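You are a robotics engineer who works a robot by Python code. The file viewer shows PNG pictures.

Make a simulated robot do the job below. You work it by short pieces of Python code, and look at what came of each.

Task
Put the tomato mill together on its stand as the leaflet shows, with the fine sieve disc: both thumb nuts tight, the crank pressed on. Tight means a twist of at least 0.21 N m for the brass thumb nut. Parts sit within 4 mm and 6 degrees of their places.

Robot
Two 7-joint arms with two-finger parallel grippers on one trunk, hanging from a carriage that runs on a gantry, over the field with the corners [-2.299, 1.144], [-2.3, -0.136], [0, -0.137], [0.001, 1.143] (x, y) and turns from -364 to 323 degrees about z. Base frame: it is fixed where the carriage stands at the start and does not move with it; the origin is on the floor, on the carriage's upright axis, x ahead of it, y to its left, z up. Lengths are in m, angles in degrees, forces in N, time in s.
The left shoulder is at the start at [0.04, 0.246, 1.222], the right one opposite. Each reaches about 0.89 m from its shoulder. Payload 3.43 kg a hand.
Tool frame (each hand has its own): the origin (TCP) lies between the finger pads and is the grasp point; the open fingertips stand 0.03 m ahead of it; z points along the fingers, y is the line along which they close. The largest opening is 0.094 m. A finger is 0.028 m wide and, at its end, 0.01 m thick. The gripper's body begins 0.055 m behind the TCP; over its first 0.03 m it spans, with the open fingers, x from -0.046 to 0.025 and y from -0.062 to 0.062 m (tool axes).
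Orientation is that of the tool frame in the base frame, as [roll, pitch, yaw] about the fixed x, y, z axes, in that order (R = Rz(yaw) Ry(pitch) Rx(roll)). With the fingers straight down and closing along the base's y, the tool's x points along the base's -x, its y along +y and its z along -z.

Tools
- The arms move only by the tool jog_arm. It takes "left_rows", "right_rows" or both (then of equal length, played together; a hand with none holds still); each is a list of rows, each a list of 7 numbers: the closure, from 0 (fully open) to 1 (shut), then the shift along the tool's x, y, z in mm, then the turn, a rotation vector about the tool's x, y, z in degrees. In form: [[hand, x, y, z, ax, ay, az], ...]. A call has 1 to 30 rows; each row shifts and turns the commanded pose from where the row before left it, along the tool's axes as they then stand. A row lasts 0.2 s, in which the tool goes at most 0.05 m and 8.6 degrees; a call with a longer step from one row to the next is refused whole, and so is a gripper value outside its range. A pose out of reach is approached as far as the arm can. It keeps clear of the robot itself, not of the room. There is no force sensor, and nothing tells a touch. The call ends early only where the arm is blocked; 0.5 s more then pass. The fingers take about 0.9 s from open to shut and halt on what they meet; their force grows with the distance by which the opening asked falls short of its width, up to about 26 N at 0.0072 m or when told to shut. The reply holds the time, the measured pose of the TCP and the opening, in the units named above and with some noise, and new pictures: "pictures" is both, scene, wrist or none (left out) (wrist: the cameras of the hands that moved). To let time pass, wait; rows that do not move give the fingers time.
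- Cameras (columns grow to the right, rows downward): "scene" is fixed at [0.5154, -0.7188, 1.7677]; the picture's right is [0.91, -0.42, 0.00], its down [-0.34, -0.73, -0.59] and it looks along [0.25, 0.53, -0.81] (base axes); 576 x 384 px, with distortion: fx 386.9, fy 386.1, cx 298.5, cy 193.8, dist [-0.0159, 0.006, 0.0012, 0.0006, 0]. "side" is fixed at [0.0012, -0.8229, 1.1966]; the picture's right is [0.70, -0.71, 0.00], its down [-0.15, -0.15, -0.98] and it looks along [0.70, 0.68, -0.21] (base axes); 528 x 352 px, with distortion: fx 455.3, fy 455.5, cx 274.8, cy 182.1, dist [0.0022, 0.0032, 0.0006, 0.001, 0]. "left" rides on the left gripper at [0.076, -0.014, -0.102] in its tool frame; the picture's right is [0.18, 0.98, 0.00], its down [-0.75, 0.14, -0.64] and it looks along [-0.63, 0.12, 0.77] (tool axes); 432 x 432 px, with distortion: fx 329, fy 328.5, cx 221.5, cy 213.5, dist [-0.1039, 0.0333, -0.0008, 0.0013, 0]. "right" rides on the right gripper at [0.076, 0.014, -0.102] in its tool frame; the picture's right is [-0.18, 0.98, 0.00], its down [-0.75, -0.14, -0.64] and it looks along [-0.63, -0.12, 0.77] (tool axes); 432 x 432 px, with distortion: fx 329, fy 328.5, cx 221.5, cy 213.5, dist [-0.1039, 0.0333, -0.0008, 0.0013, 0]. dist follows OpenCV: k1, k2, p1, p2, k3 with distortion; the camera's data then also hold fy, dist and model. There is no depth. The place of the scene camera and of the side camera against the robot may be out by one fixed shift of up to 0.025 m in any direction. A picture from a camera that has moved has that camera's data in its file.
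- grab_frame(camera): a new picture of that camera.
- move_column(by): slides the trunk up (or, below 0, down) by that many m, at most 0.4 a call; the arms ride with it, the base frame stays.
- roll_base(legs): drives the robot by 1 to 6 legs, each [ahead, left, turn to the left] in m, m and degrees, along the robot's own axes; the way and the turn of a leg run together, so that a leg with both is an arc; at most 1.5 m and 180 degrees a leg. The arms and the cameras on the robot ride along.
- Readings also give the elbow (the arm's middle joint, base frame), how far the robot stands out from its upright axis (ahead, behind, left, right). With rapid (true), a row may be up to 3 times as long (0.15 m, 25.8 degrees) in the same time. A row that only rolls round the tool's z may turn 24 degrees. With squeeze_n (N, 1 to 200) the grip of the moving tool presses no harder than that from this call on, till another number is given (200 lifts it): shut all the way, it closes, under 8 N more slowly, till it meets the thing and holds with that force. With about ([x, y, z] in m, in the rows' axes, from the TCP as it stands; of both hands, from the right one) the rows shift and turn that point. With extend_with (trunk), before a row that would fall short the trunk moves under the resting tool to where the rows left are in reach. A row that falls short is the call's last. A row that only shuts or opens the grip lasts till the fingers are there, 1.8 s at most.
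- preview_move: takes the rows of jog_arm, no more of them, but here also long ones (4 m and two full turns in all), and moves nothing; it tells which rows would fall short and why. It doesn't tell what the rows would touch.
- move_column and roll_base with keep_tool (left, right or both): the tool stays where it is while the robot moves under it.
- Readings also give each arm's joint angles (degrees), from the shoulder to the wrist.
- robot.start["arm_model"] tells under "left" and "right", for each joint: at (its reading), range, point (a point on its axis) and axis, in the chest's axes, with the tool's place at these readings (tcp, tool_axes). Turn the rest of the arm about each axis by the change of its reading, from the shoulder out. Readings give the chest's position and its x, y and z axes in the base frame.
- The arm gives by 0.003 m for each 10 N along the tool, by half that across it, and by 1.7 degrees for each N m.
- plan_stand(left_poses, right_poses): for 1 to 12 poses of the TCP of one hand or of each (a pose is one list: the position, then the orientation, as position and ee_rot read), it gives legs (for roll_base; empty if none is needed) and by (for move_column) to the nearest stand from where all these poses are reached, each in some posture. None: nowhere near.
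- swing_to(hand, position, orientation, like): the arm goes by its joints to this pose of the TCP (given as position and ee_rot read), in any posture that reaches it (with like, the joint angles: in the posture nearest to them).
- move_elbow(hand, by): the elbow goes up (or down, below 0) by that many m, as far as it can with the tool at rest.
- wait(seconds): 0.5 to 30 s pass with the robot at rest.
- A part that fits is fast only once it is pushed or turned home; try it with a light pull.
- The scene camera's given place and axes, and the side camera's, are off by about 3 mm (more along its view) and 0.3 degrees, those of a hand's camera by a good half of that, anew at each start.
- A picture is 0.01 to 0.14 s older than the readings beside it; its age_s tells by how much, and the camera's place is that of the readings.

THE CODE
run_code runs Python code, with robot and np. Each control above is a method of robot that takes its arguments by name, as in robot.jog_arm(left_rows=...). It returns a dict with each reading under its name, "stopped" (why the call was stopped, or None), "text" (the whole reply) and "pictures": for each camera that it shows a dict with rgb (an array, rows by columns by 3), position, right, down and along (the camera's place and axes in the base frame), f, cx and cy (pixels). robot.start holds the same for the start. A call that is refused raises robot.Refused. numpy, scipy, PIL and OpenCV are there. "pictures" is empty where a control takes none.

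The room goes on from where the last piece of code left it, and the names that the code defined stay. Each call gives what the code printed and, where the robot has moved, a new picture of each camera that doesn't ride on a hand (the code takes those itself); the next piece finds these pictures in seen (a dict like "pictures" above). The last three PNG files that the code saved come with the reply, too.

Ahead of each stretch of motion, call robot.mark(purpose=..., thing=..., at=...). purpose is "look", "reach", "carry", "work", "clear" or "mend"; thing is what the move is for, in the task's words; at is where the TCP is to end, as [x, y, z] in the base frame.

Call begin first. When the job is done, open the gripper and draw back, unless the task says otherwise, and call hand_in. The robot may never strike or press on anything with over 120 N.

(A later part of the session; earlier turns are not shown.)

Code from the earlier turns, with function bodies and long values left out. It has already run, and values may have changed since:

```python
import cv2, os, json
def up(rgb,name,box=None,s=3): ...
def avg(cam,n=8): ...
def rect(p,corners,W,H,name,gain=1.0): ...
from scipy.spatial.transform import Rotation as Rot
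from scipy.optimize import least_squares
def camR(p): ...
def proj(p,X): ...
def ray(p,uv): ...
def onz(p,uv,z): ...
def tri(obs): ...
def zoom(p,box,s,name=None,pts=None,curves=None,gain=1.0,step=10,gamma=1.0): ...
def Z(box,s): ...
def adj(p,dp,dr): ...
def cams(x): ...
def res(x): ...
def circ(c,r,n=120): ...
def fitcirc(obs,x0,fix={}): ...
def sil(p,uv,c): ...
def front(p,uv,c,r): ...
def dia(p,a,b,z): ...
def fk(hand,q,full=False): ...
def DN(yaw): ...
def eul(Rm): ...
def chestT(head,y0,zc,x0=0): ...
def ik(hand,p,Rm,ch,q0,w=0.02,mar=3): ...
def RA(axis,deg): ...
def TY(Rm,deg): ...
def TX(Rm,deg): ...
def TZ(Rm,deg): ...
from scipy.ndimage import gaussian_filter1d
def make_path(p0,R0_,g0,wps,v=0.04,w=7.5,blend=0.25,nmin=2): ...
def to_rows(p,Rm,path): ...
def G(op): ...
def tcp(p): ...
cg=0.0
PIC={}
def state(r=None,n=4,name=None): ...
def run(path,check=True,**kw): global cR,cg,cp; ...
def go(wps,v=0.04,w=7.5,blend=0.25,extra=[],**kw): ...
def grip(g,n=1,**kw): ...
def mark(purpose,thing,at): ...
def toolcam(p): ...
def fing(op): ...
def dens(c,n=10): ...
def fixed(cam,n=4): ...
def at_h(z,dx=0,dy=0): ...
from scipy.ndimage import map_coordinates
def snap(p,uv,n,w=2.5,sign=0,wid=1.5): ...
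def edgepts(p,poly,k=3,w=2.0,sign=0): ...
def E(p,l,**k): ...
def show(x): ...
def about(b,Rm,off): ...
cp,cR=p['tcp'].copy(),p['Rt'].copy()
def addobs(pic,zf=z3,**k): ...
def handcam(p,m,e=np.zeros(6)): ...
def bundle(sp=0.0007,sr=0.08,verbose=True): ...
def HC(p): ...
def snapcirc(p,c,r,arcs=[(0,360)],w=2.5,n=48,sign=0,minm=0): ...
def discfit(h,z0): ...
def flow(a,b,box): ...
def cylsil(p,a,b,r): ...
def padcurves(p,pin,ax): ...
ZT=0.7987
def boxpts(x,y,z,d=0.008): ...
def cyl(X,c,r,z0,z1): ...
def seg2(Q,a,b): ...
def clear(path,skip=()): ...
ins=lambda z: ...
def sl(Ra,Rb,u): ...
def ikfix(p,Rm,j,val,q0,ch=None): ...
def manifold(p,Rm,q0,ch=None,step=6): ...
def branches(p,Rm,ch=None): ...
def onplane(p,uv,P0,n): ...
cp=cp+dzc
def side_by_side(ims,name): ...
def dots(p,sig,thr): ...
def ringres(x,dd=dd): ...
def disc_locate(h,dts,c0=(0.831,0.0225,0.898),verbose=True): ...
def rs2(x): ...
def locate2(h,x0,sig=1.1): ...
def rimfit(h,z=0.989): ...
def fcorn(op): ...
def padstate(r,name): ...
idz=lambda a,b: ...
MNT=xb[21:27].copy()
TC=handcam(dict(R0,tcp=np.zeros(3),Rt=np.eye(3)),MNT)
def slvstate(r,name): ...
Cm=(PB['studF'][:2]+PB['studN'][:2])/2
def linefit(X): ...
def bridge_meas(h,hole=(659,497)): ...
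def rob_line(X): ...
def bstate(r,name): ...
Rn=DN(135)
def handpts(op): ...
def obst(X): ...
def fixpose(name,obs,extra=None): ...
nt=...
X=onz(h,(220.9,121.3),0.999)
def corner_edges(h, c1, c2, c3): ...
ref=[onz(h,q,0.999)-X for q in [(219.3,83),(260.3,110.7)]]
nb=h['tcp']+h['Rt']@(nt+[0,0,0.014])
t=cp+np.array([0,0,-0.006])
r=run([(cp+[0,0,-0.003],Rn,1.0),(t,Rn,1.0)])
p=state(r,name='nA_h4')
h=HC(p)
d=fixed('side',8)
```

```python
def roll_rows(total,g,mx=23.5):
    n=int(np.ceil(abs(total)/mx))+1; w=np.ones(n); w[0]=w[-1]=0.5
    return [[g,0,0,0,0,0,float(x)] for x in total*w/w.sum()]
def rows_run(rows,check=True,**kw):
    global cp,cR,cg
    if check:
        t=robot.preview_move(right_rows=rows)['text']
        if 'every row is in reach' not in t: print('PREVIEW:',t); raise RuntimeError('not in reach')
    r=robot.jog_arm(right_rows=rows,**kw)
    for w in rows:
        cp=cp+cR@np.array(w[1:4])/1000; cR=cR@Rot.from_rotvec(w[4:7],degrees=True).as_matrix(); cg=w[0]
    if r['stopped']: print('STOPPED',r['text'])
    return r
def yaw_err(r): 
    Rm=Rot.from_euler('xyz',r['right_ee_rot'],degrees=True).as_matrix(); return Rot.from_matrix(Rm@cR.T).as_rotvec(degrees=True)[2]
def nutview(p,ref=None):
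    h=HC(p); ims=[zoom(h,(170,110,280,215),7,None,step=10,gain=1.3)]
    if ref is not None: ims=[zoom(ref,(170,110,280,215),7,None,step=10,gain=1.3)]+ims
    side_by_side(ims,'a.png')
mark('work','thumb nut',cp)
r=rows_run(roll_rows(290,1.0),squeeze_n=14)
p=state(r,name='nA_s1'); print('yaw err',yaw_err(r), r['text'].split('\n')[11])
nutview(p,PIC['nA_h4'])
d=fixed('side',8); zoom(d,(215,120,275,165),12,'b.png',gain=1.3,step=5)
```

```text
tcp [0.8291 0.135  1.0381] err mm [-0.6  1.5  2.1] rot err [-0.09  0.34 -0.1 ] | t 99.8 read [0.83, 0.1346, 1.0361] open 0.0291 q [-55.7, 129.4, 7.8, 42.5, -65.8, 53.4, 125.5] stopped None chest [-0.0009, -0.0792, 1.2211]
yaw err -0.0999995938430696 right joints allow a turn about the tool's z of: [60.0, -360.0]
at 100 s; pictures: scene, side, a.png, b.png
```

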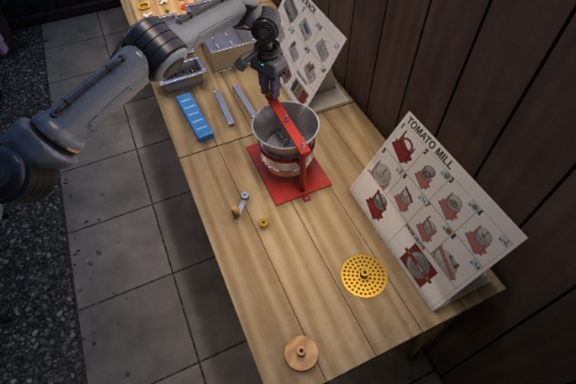

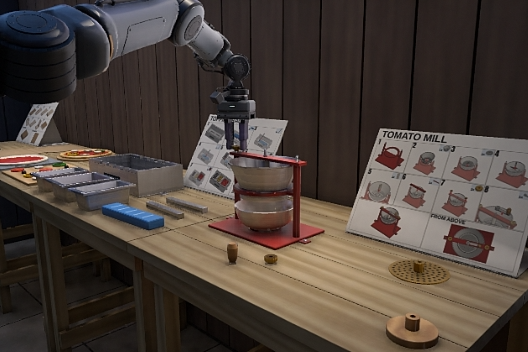

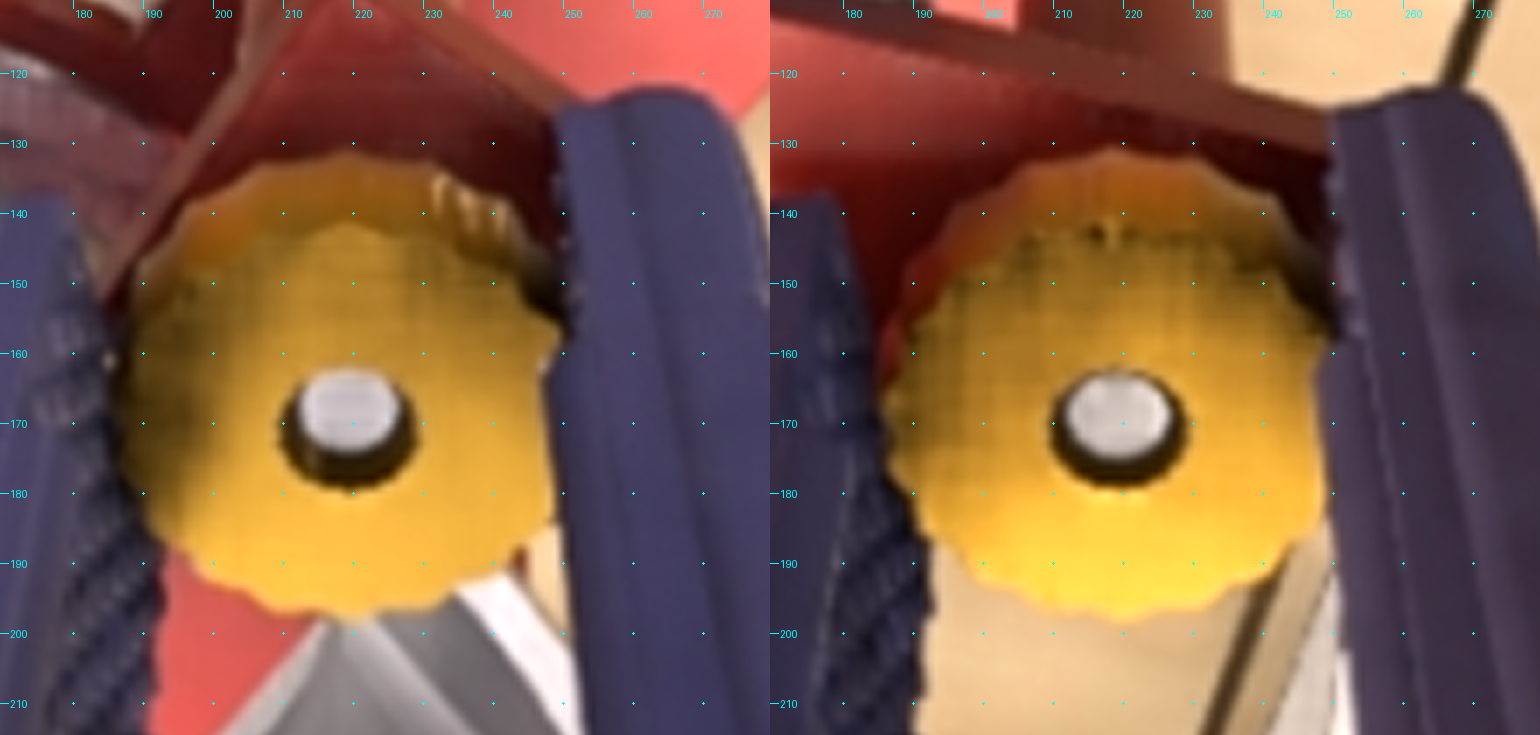

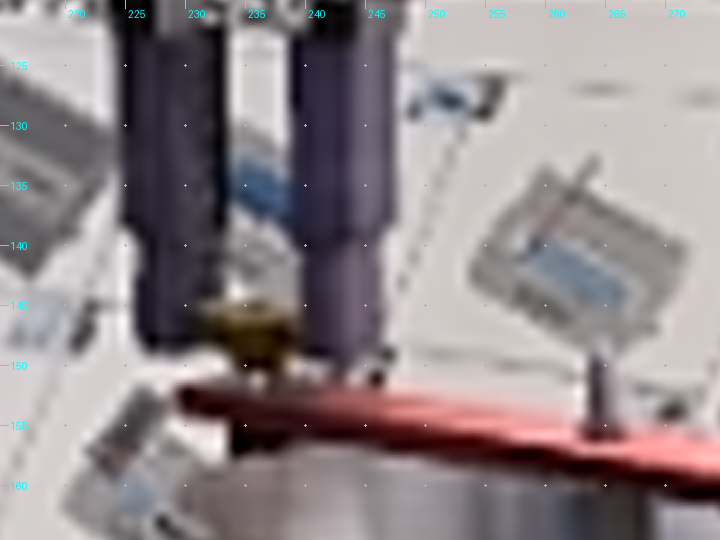

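```python
def blob(p,c,r,sign):
    g=p['f32']; x0,y0=int(c[0]-r-3),int(c[1]-r-3); n=int(2*r+7); sub=cv2.resize(g[y0:y0+n,x0:x0+n],None,fx=6,fy=6,interpolation=cv2.INTER_CUBIC)
    sat=(sub.max(2)-sub.min(2))/(sub.max(2)+1); m=((sat<0.33)&(sub.mean(2)>0.45*np.percentile(sub.mean(2)[sat<0.33],90))).astype(np.uint8)
    k,lab,st,cen=cv2.connectedComponentsWithStats(m); i=1+np.argmax(st[1:,4]); return np.round((cen[i]+0.5)/6-0.5+[x0,y0],2),round(float(np.sqrt(st[i,4]/np.pi)/6),2)
def stroke(back,fwd,dz,sq=14,dxy=(0,0)):
    go_=G(0.042); sh=cR.T@np.array([dxy[0],dxy[1],-dz])*1000
    rows=[[go_,0,0,0,0,0,0],[go_,*sh,0,0,-8]]+roll_rows(-(back-8),go_)
    r=rows_run(rows,squeeze_n=sq)
    p=state(r,n=3)
    r=rows_run([[1,0,0,0,0,0,0]]+roll_rows(fwd,1.0),squeeze_n=sq)
    return r,p
mark('work','thumb nut',cp)
r,p0=stroke(305,330,0.0011)
p=state(r,name='nA_s2'); print('yaw err',yaw_err(r), r['text'].split('\n')[11])
for q_ in (PIC['nA_h4'],PIC['nA_s1'],p0,p): print(blob(q_,(219.3,170),11,1))
nutview(p,p0)
d=fixed('side',8); zoom(d,(215,120,275,165),12,'b.png',gain=1.3,step=5)
```

```text
tcp [0.8297 0.1359 1.0381] err mm [0.1 2.3 3.2] rot err [0.07 0.06 0.33] | t 104.0 read [0.8296, 0.1354, 1.0368] open 0.0425 q [-57.2, 142.3, -50.2, 50.8, 51.6, 56.4, -87.2] stopped None chest [-0.0009, -0.0786, 1.2203]
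tcp [0.8299 0.1347 1.0371] err mm [0.3 1.1 2.2] rot err [-0.11 -0.13 -0.45] | t 109.0 read [0.8301, 0.1334, 1.035] open 0.0273 q [-57.0, 128.4, 12.1, 41.0, -69.5, 50.4, 147.9] stopped None chest [-0.0006, -0.0787, 1.2211]
yaw err -0.39999959384273004 right joints allow a turn about the tool's z of: [30.0, -360.0]
(array([219.31, 168.21]), 6.52)
(array([219.26, 169.02]), 6.63)
(array([217.55, 168.9 ]), 6.72)
(array([219.14, 170.15]), 6.79)
at 109 s; pictures: scene, side, a.png, b.png
```

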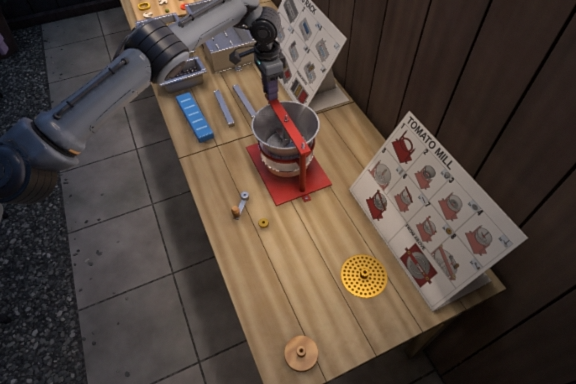

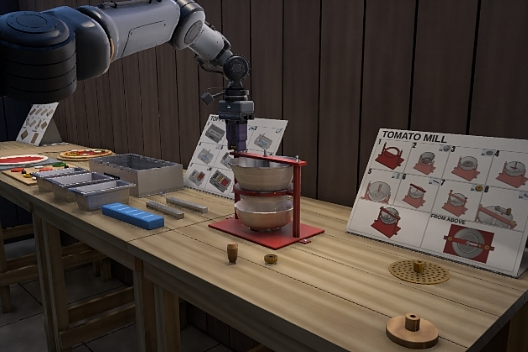

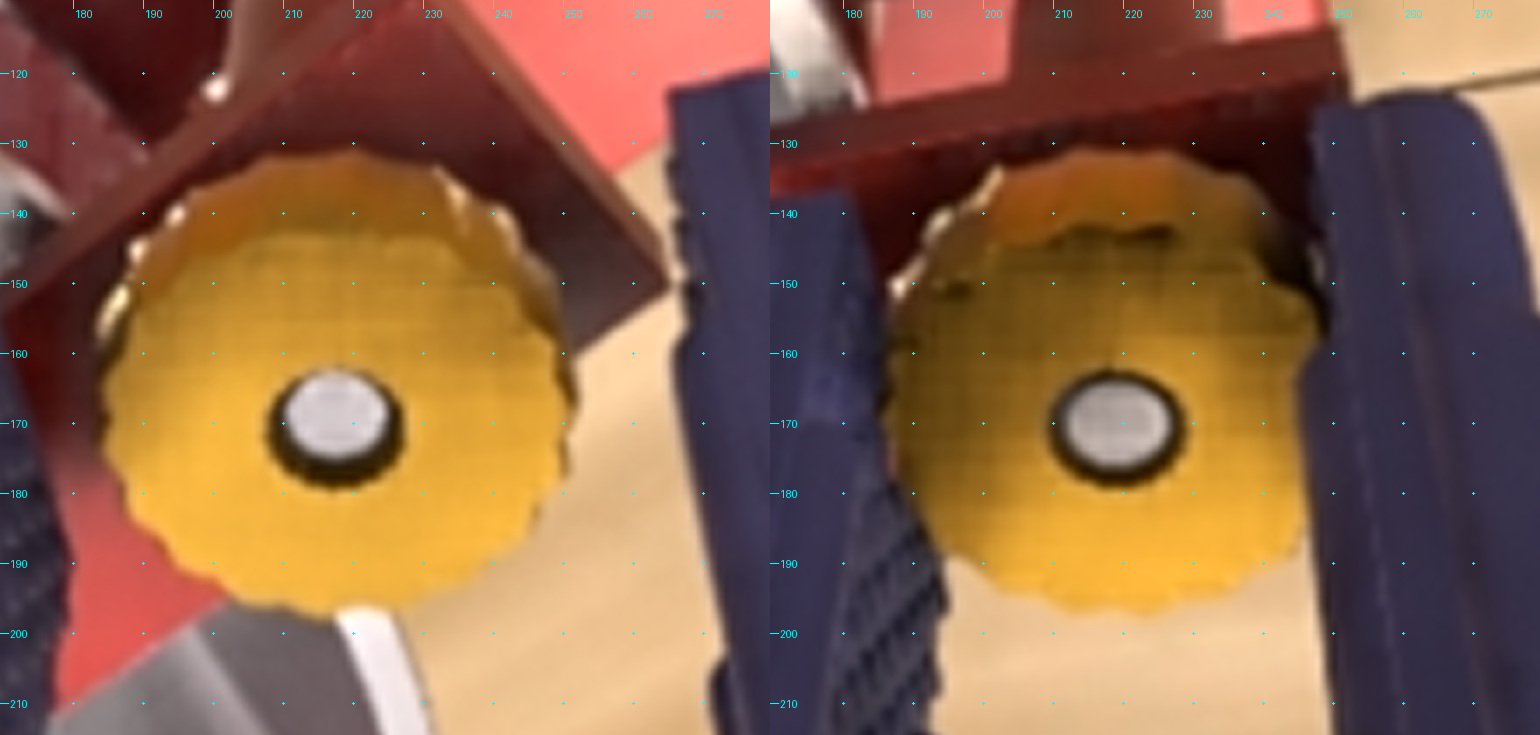

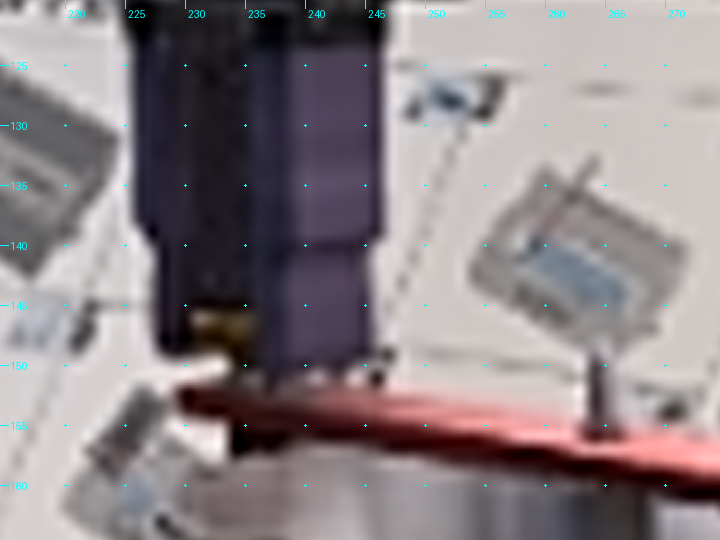

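```python
mark('work','thumb nut',cp)
r,p0=stroke(320,320,0.0011)
p=state(r,name='nA_s3'); print('yaw err',yaw_err(r))
for q_ in (p0,p): print(blob(q_,(219.3,170),11,1))
nutview(p,p0)
d=fixed('side',8); zoom(d,(215,120,275,165),12,'b.png',gain=1.3,step=5)
```

```text
tcp [0.8319 0.1353 1.0359] err mm [2.2 1.7 2.1] rot err [ 0.06 -0.24  0.37] | t 113.2 read [0.8314, 0.1355, 1.0363] open 0.0425 q [-57.5, 142.3, -50.4, 50.7, 51.8, 56.0, -77.2] stopped None chest [0.0002, -0.0789, 1.221]
tcp [0.83   0.1339 1.0339] err mm [0.4 0.3 0.1] rot err [ 0.16 -0.07 -0.01] | t 118.5 read [0.8313, 0.1336, 1.0347] open 0.0274 q [-56.9, 128.5, 11.2, 41.0, -68.5, 51.4, 148.0] stopped None chest [-0.0001, -0.0788, 1.221]
yaw err 1.3892463500366818e-14
(array([215.81, 170.08]), 6.89)
(array([218.85, 170.  ]), 6.72)
at 119 s; pictures: scene, side, a.png, b.png
```

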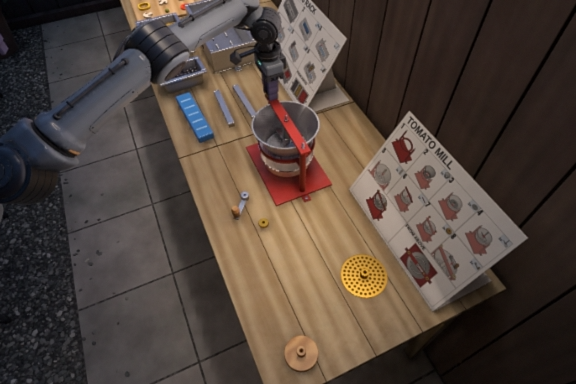

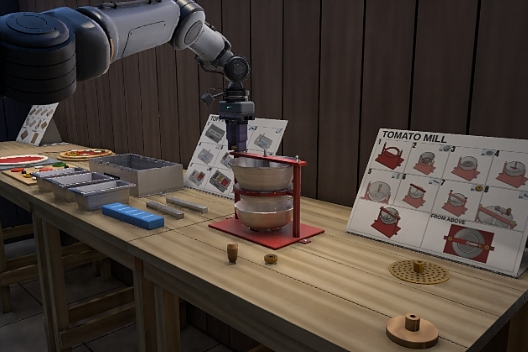

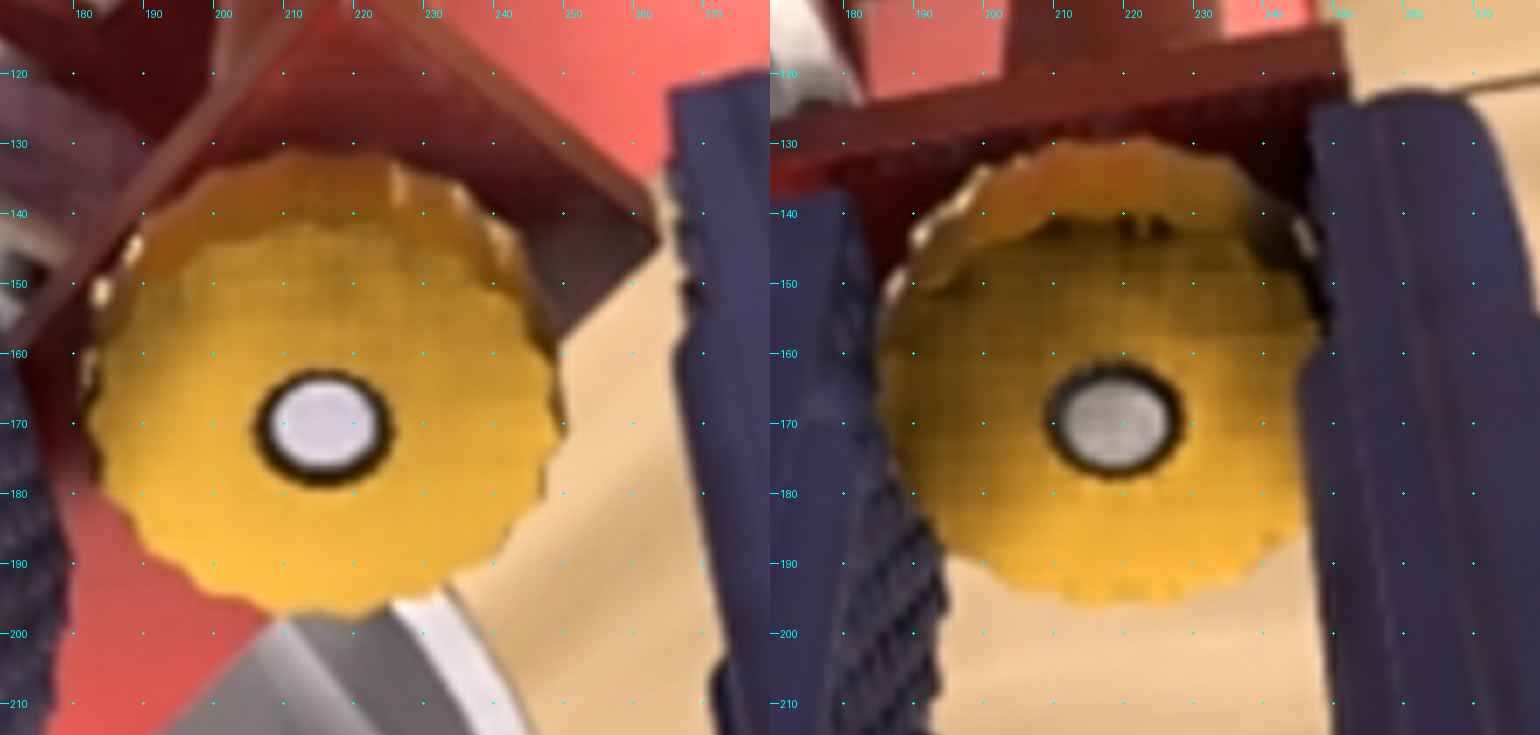

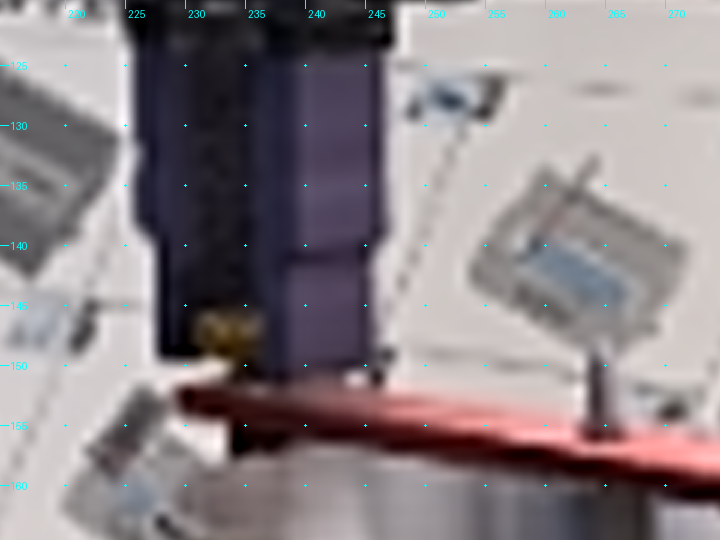

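```python
def knurl(p,c=None):
    g=p['f32']; sat=(g[...,0]-g[...,2])/(g[...,0]+5)
    # centre of the bore
    s_,_=blob(p,(219.3,170),11,1); X0=onplane(TC,s_,np.array([0,0,0.0205]),np.array([0,0,1.]))
    A=np.radians(np.arange(125,236,1.5)); rr=np.arange(0.012,0.017,0.00005); out=[]
    for a in A:
        q=proj(TC,X0+np.outer(rr,[np.cos(a),np.sin(a),0])); v=map_coordinates(g[...,2]/(g[...,0]+5),[q[:,1],q[:,0]],order=1)
        out.append(rr[np.argmax(gaussian_filter1d(v,4,order=1))])
    out=np.array(out); M=np.c_[np.ones_like(A),np.cos(A),np.sin(A),np.cos(2*A),np.sin(2*A)]; best=None
    for N in (16,18,20):
        co,res_,_,_=np.linalg.lstsq(np.c_[M,np.cos(N*(A-np.pi)),np.sin(N*(A-np.pi))],out,rcond=None); amp=np.hypot(*co[-2:])
        if best is None or amp>best[1]: best=(N,amp,np.degrees(np.arctan2(co[-1],co[-2]))/N)
    return best[0],round(best[1]*1000,2),round(float(best[2]),1)
for n in ['nA_h3','nA_h4','nA_s1','nA_s2','nA_s3']:
    try: print(n,knurl(PIC[n]))
    except Exception as ex: print(n,'x')
mark('work','thumb nut',cp)
r,p0=stroke(320,160,0.0012)
p1=state(r,name='nA_s4a'); print('yaw err',yaw_err(r))
for q_ in (p0,p1): print(blob(q_,(219.3,170),11,1),knurl(q_))
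nutview(p1,p0)
```

```text
nA_h3 (16, np.float64(0.22), 2.4)
nA_h4 (16, np.float64(0.51), -7.1)
nA_s1 (18, np.float64(0.26), 9.3)
nA_s2 (18, np.float64(0.21), 1.7)
nA_s3 (18, np.float64(0.27), -4.1)
tcp [0.8314 0.1355 1.037 ] err mm [1.8 2.  4.4] rot err [0.13 0.02 0.17] | t 122.8 read [0.8304, 0.1353, 1.0359] open 0.0422 q [-57.5, 142.2, -50.5, 50.5, 52.4, 56.1, -76.5] stopped None chest [0.0002, -0.0787, 1.2211]
tcp [0.8306 0.1337 1.0345] err mm [1.  0.2 1.9] rot err [-0.02 -0.06 -0.19] | t 126.1 read [0.83, 0.134, 1.0348] open 0.0274 q [-45.2, 137.3, -23.9, 60.1, -17.6, 60.3, 30.1] stopped None chest [0.0002, -0.0792, 1.2211]
yaw err -0.19999994923037354
(array([216.6 , 170.03]), 6.85) (16, np.float64(0.41), 1.0)
(array([219.05, 170.13]), 6.9) (18, np.float64(0.48), -6.8)
at 126 s; pictures: scene, side, a.png
```

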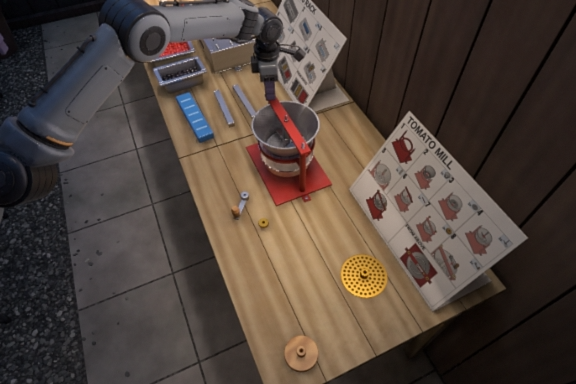

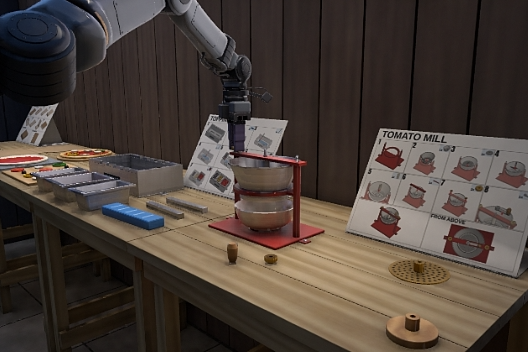

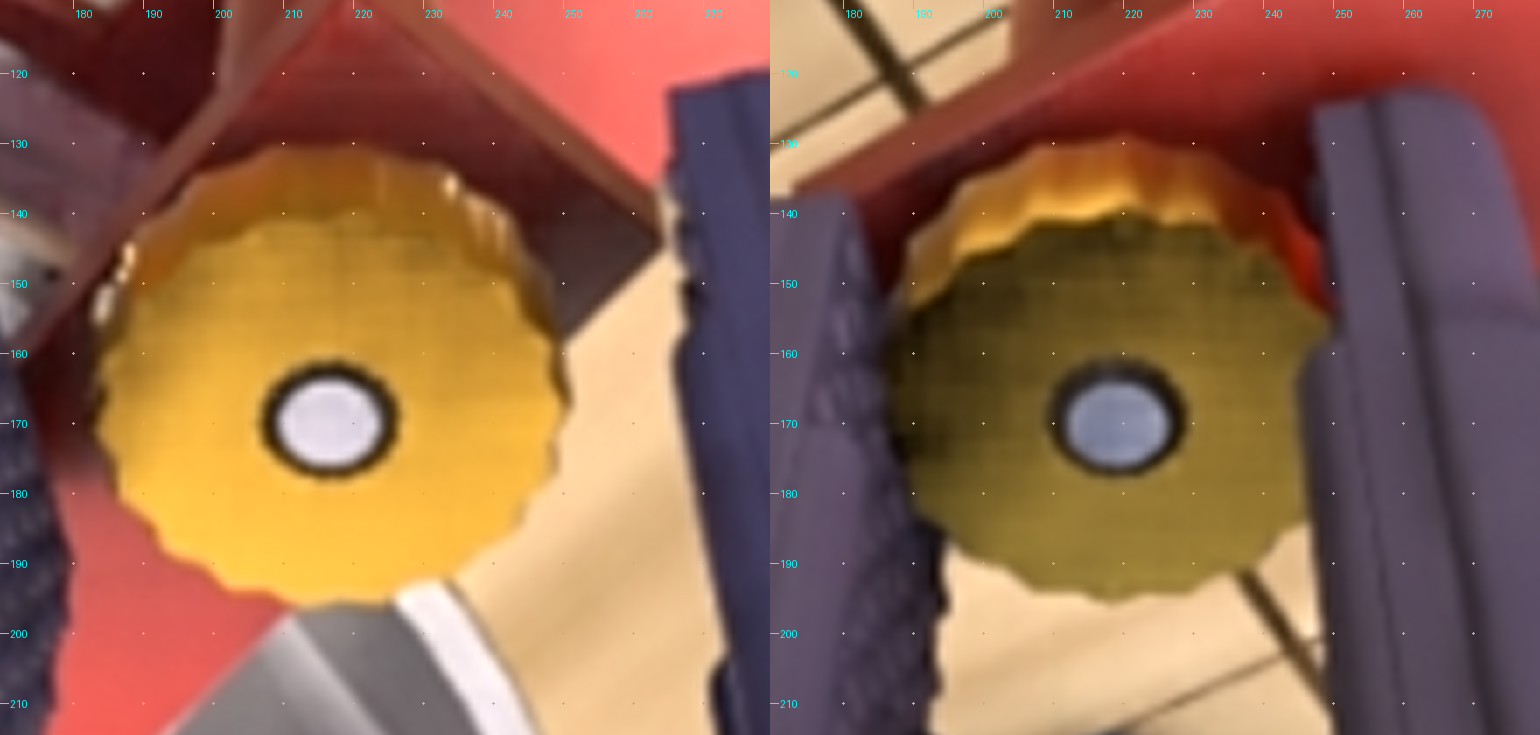

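```python
r=rows_run(roll_rows(160,1.0),squeeze_n=14)
p2=state(r,name='nA_s4b'); print('yaw err',yaw_err(r))
print(blob(p2,(219.3,170),11,1),knurl(p2))
nutview(p2,p1)
d=fixed('side',8); zoom(d,(215,120,275,165),12,'b.png',gain=1.3,step=5)
```

```text
tcp [0.8295 0.1339 1.0348] err mm [-0.2  0.4  2.2] rot err [-0.04  0.   -0.08] | t 128.3 read [0.8297, 0.1347, 1.0348] open 0.0274 q [-56.9, 128.5, 11.7, 41.0, -69.0, 50.8, 147.9] stopped None chest [-0.0001, -0.0791, 1.2214]
yaw err -0.10026154553999965
(array([219.04, 170.64]), 6.57) (18, np.float64(0.39), -7.0)
at 128 s; pictures: scene, side, a.png, b.png
```

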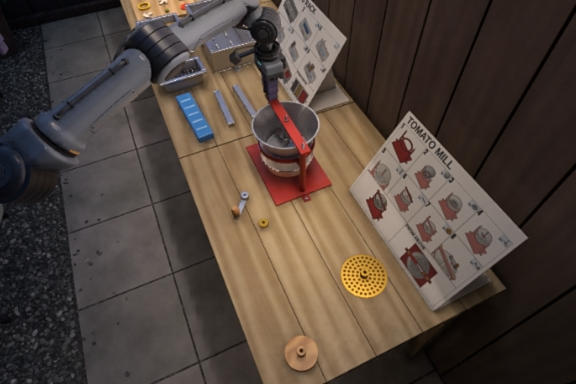

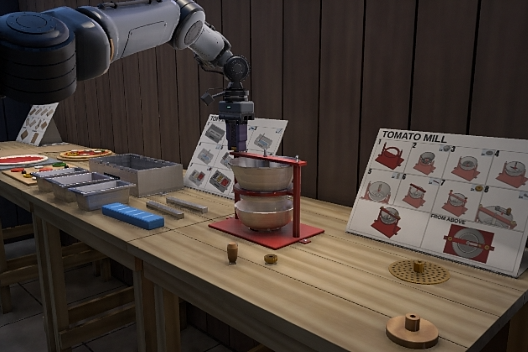

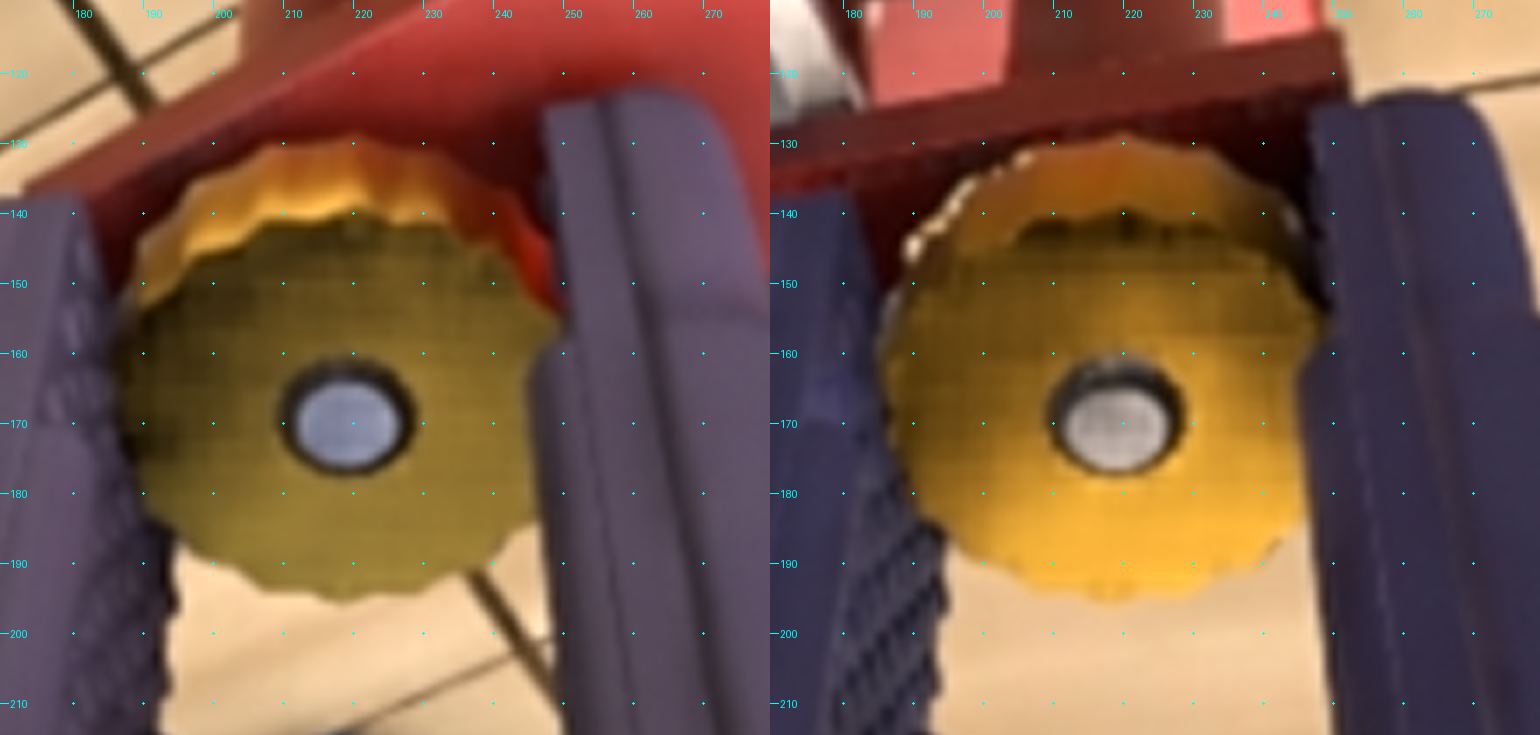

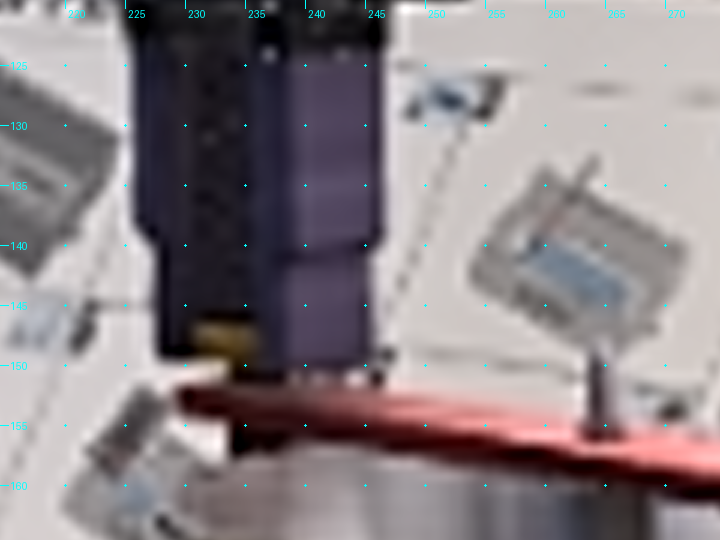

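```python
def regrip(back,dz,sq=14):
    go_=G(0.042); sh=cR.T@np.array([0,0,-dz])*1000
    return rows_run([[go_,0,0,0,0,0,0],[go_,*sh,0,0,-8]]+roll_rows(-(back-8),go_)+[[1,0,0,0,0,0,0]],squeeze_n=sq)
def k18(p):
    g=p['f32']; s_,_=blob(p,(219.3,170),11,1); X0=onplane(TC,s_,np.array([0,0,0.0205]),np.array([0,0,1.]))
    A=np.radians(np.arange(135,226,1.0)); rr=np.arange(0.0115,0.0165,0.00005); out=[]
    for a in A:
        q=proj(TC,X0+np.outer(rr,[np.cos(a),np.sin(a),0])); v=np.array([map_coordinates(g[...,c],[q[:,1],q[:,0]],order=1) for c in range(3)]).T
        out.append(rr[np.argmax(np.linalg.norm(gaussian_filter1d(v,4,axis=0,order=1),axis=1))])
    out=np.array(out); M=np.c_[np.ones_like(A),np.cos(A),np.sin(A),np.cos(18*(A-np.pi)),np.sin(18*(A-np.pi))]; k=np.ones(len(A),bool)
    for i in range(3):
        co=np.linalg.lstsq(M[k],out[k],rcond=None)[0]; e=out-M@co; k=np.abs(e)<max(0.0002,2*np.median(np.abs(e)))
    return round(float(np.hypot(*co[-2:])*1000),2),round(float(np.degrees(np.arctan2(co[-1],co[-2]))/18),1)
print([k18(PIC[n]) for n in ['nA_h4','nA_s1','nA_s4a','nA_s4b']])
mark('work','thumb nut',cp)
r=regrip(320,0.0006); p0=state(r,name='nA_s5_0'); print('yaw err',yaw_err(r),k18(p0))
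r=rows_run(roll_rows(110,1.0),squeeze_n=14); p1=state(r,name='nA_s5_1'); print('yaw err',yaw_err(r),k18(p1))
nutview(p1,p0)
```

```text
[(0.25, 9.8), (0.24, -9.9), (0.31, -8.0), (0.27, -7.9)]
tcp [0.8299 0.1345 1.0355] err mm [0.3 1.  3.5] rot err [ 0.13 -0.11  0.06] | t 134.5 read [0.8301, 0.1341, 1.0352] open 0.0279 q [-57.3, 142.3, -50.6, 50.9, 52.1, 55.9, -76.8] stopped None chest [-0.0014, -0.0784, 1.2195]
yaw err 0.20008716492349582 (0.33, -6.8)
tcp [0.8301 0.1334 1.0347] err mm [ 0.4 -0.2  2.7] rot err [0.05 0.03 0.01] | t 136.3 read [0.8299, 0.1339, 1.0343] open 0.0275 q [-46.5, 140.4, -33.5, 61.2, 4.1, 60.9, -3.9] stopped None chest [-0.0014, -0.0785, 1.2195]
yaw err -8.726646254791939e-05 (0.34, 8.5)
at 136 s; pictures: scene, side, a.png
```

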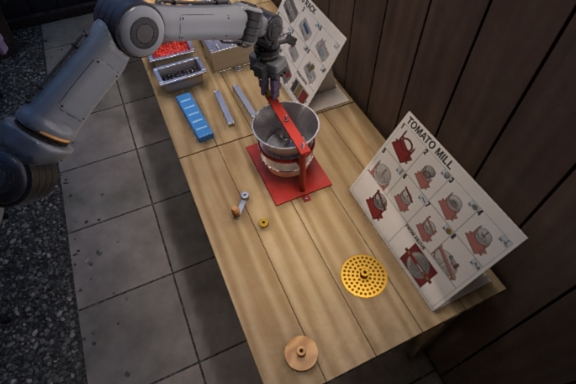

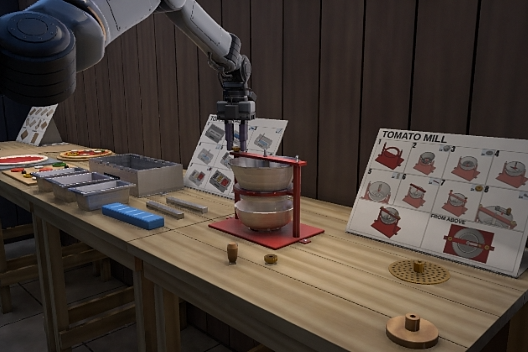

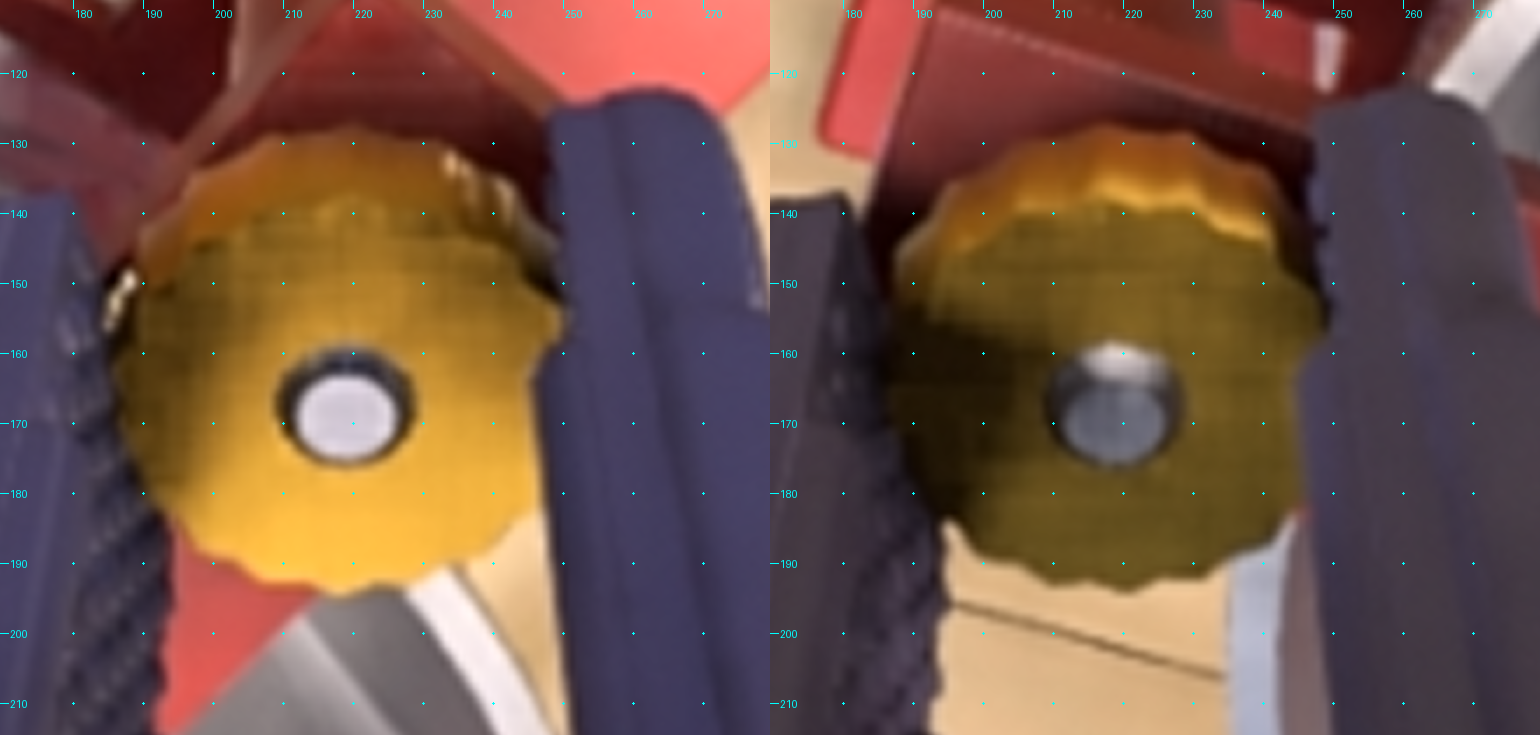

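```python
r=rows_run(roll_rows(100,1.0),squeeze_n=14); p2=state(r,name='nA_s5_2'); print('yaw err',yaw_err(r),k18(p2),blob(p2,(219.3,170),11,1))
nutview(p2,p1)
```

```text
tcp [0.8305 0.1357 1.0349] err mm [0.9 2.2 2.9] rot err [0.03 0.14 0.21] | t 137.8 read [0.8298, 0.1349, 1.0341] open 0.0274 q [-46.6, 133.6, -13.0, 55.8, -37.9, 58.6, 63.9] stopped None chest [-0.0015, -0.0782, 1.2195]
yaw err 0.3000871141538453 (0.33, 5.8) (array([218.37, 168.52]), 7.93)
at 138 s; pictures: scene, side, a.png
```

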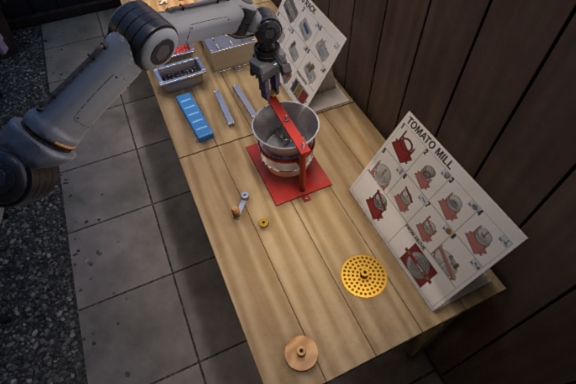

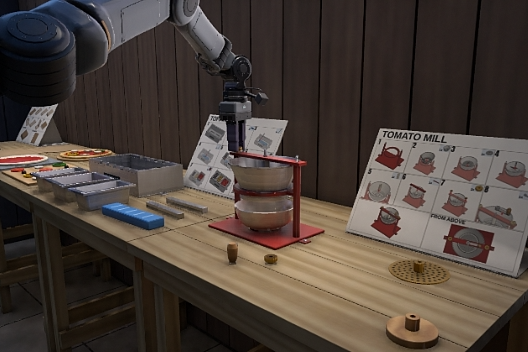

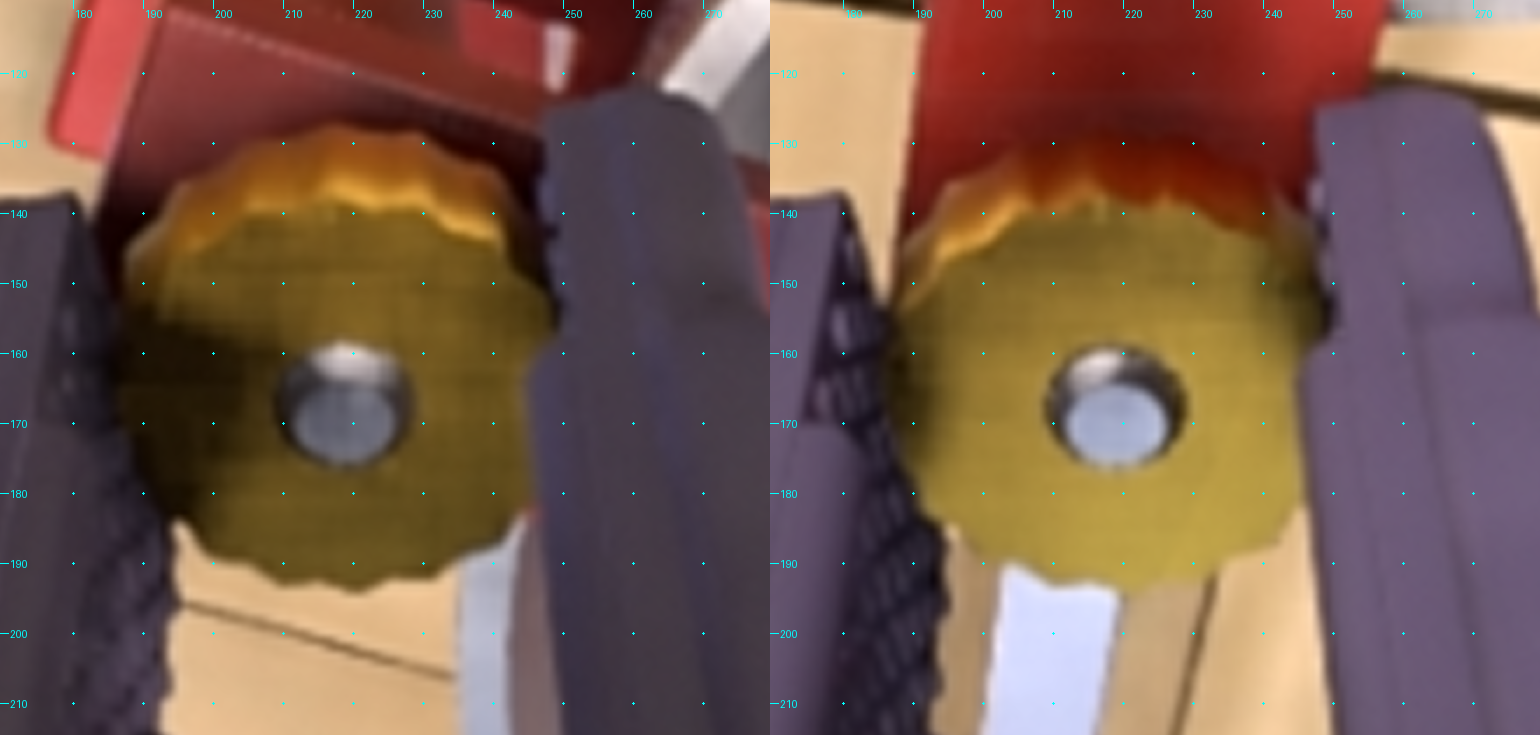

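```python
r=rows_run(roll_rows(30,1.0,15),squeeze_n=14); p3=state(r,name='nA_s5_3'); print('yaw err',yaw_err(r),k18(p3))
nutview(p3,p2)
```

```text
tcp [0.8291 0.1339 1.0335] err mm [-0.5  0.4  1.5] rot err [-0.01  0.01  0.5 ] | t 138.9 read [0.8309, 0.1361, 1.033] open 0.0291 q [-48.2, 131.9, -7.6, 53.4, -45.7, 56.9, 87.5] stopped None chest [-0.0011, -0.0788, 1.2225]
yaw err 0.3999998984607332 (0.36, 9.6)
at 139 s; pictures: scene, side, a.png
```

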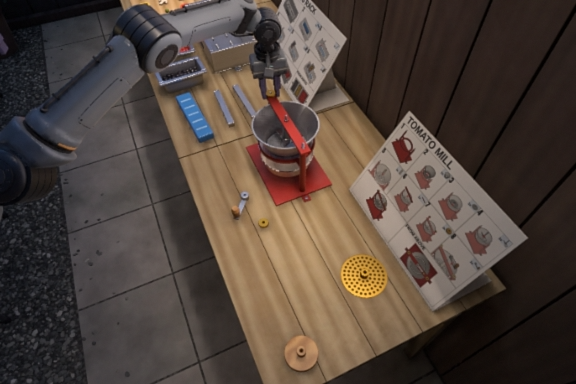

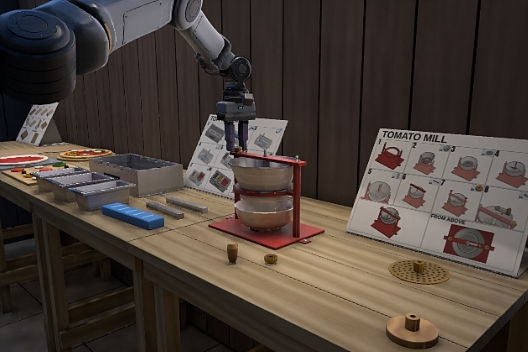

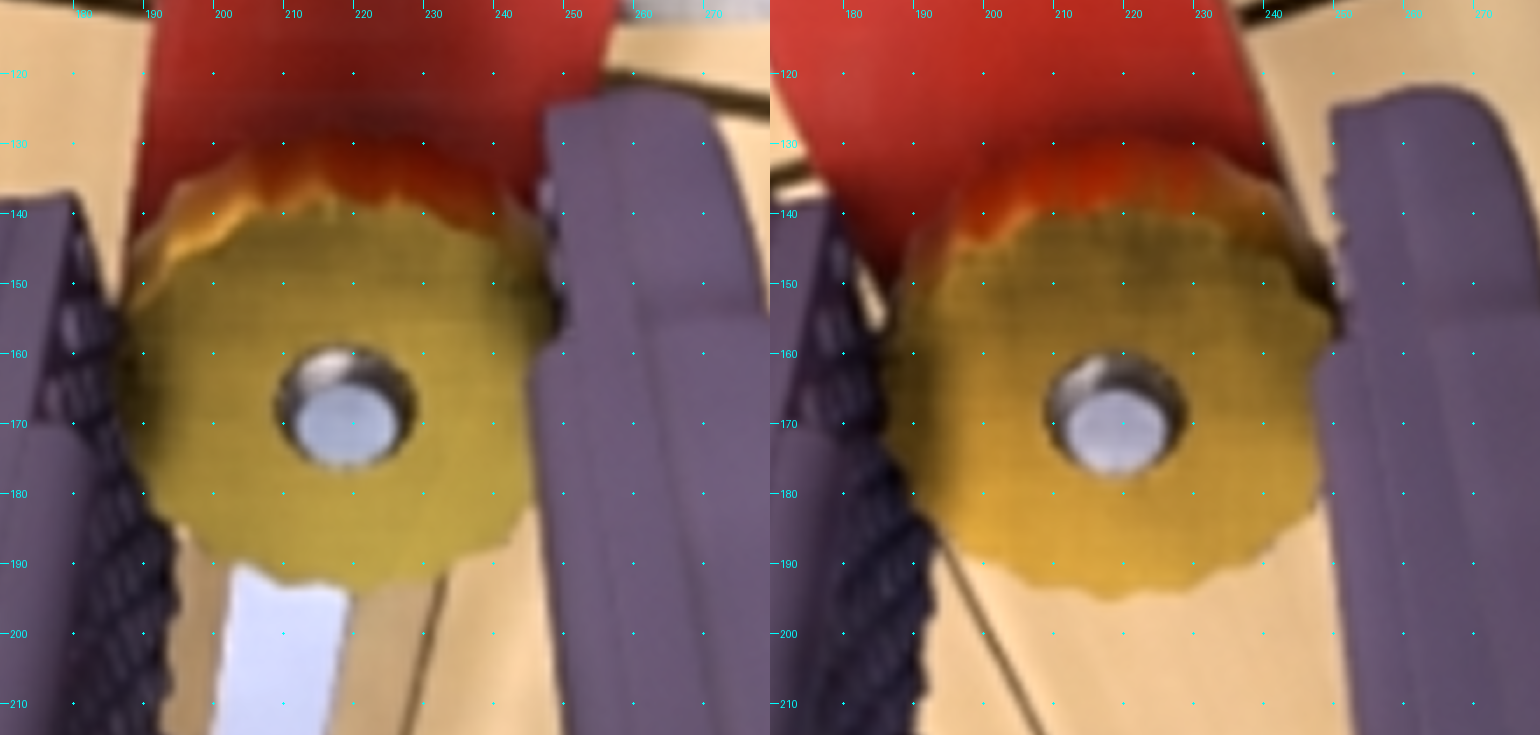

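```python
r=rows_run([[1,0,0,0,0,0,0]]+roll_rows(36,1.0,12),squeeze_n=20); p4=state(r,name='nA_s5_4'); print('yaw err',yaw_err(r),k18(p4))
mark('clear','thumb nut',cp+[0,0,0.04])
r=rows_run([[G(0.046),0,0,0,0,0,0]],squeeze_n=200); p5=state(r,name='nA_free'); print('yaw err',yaw_err(r),k18(p5))
def rel_pose(a,b):
    # small motion of the hand between two pictures, from the still background
    A=a['rgb'].mean(2).astype(np.uint8); B=b['rgb'].mean(2).astype(np.uint8); m=np.zeros_like(A); m[:115]=255; m[:235,:100]=255; m[:215,350:]=255
    p0_=cv2.goodFeaturesToTrack(A,150,0.02,6,mask=m); p1_,st,er=cv2.calcOpticalFlowPyrLK(A,B,p0_,None,winSize=(15,15)); k=st.ravel()==1; p0_=p0_[k,0]; p1_=p1_[k,0]
    return p0_,p1_
q0_,q1_=rel_pose(p4,p5); h4=HC(p4)
def depthpts(h,q):
    out=[]
    for u in q:
        X=onz(h,u,0.99); 
        if np.linalg.norm(X[:2]-Cm)>0.1 and not(abs(X[0]-Cm[0])<0.015 and abs(X[1]-Cm[1])<0.133): X=onz(h,u,ZT)
        out.append(X)
    return np.array(out)
X=depthpts(h4,q0_); s=least_squares(lambda e:(proj(handcam(p4,MNT,e),X)-q1_).ravel(),np.zeros(6),loss='cauchy',f_scale=0.2,x_scale=1e-3); print('spring back mm',s.x[:3]*1000,'deg',np.degrees(s.x[3:]),len(X),np.median(np.abs(s.fun)))
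nutview(p5,p4)
```

```text
tcp [0.8294 0.1348 1.0337] err mm [-0.3  1.2  1.7] rot err [-0.   -0.15  0.77] | t 140.6 read [0.8308, 0.1356, 1.0333] open 0.0278 q [-51.4, 129.8, 1.2, 48.6, -57.4, 53.9, 113.5] stopped None chest [-0.0014, -0.0789, 1.2225]
yaw err 0.7998244516774368 (0.36, -2.6)
tcp [0.8309 0.1358 1.0342] err mm [1.3 2.2 2.2] rot err [ 0.11 -0.22  0.22] | t 142.5 read [0.83, 0.1355, 1.0333] open 0.0457 q [-51.5, 129.8, 1.3, 48.4, -57.5, 54.0, 113.9] stopped None chest [-0.0012, -0.0788, 1.2225]
yaw err 0.29982508630297144 (0.21, -4.4)
spring back mm [0.1648 0.1534 0.5988] deg [ 0.1264 -0.0085 -0.4927] 70 0.12135709539134609
at 143 s; pictures: scene, side, a.png
```

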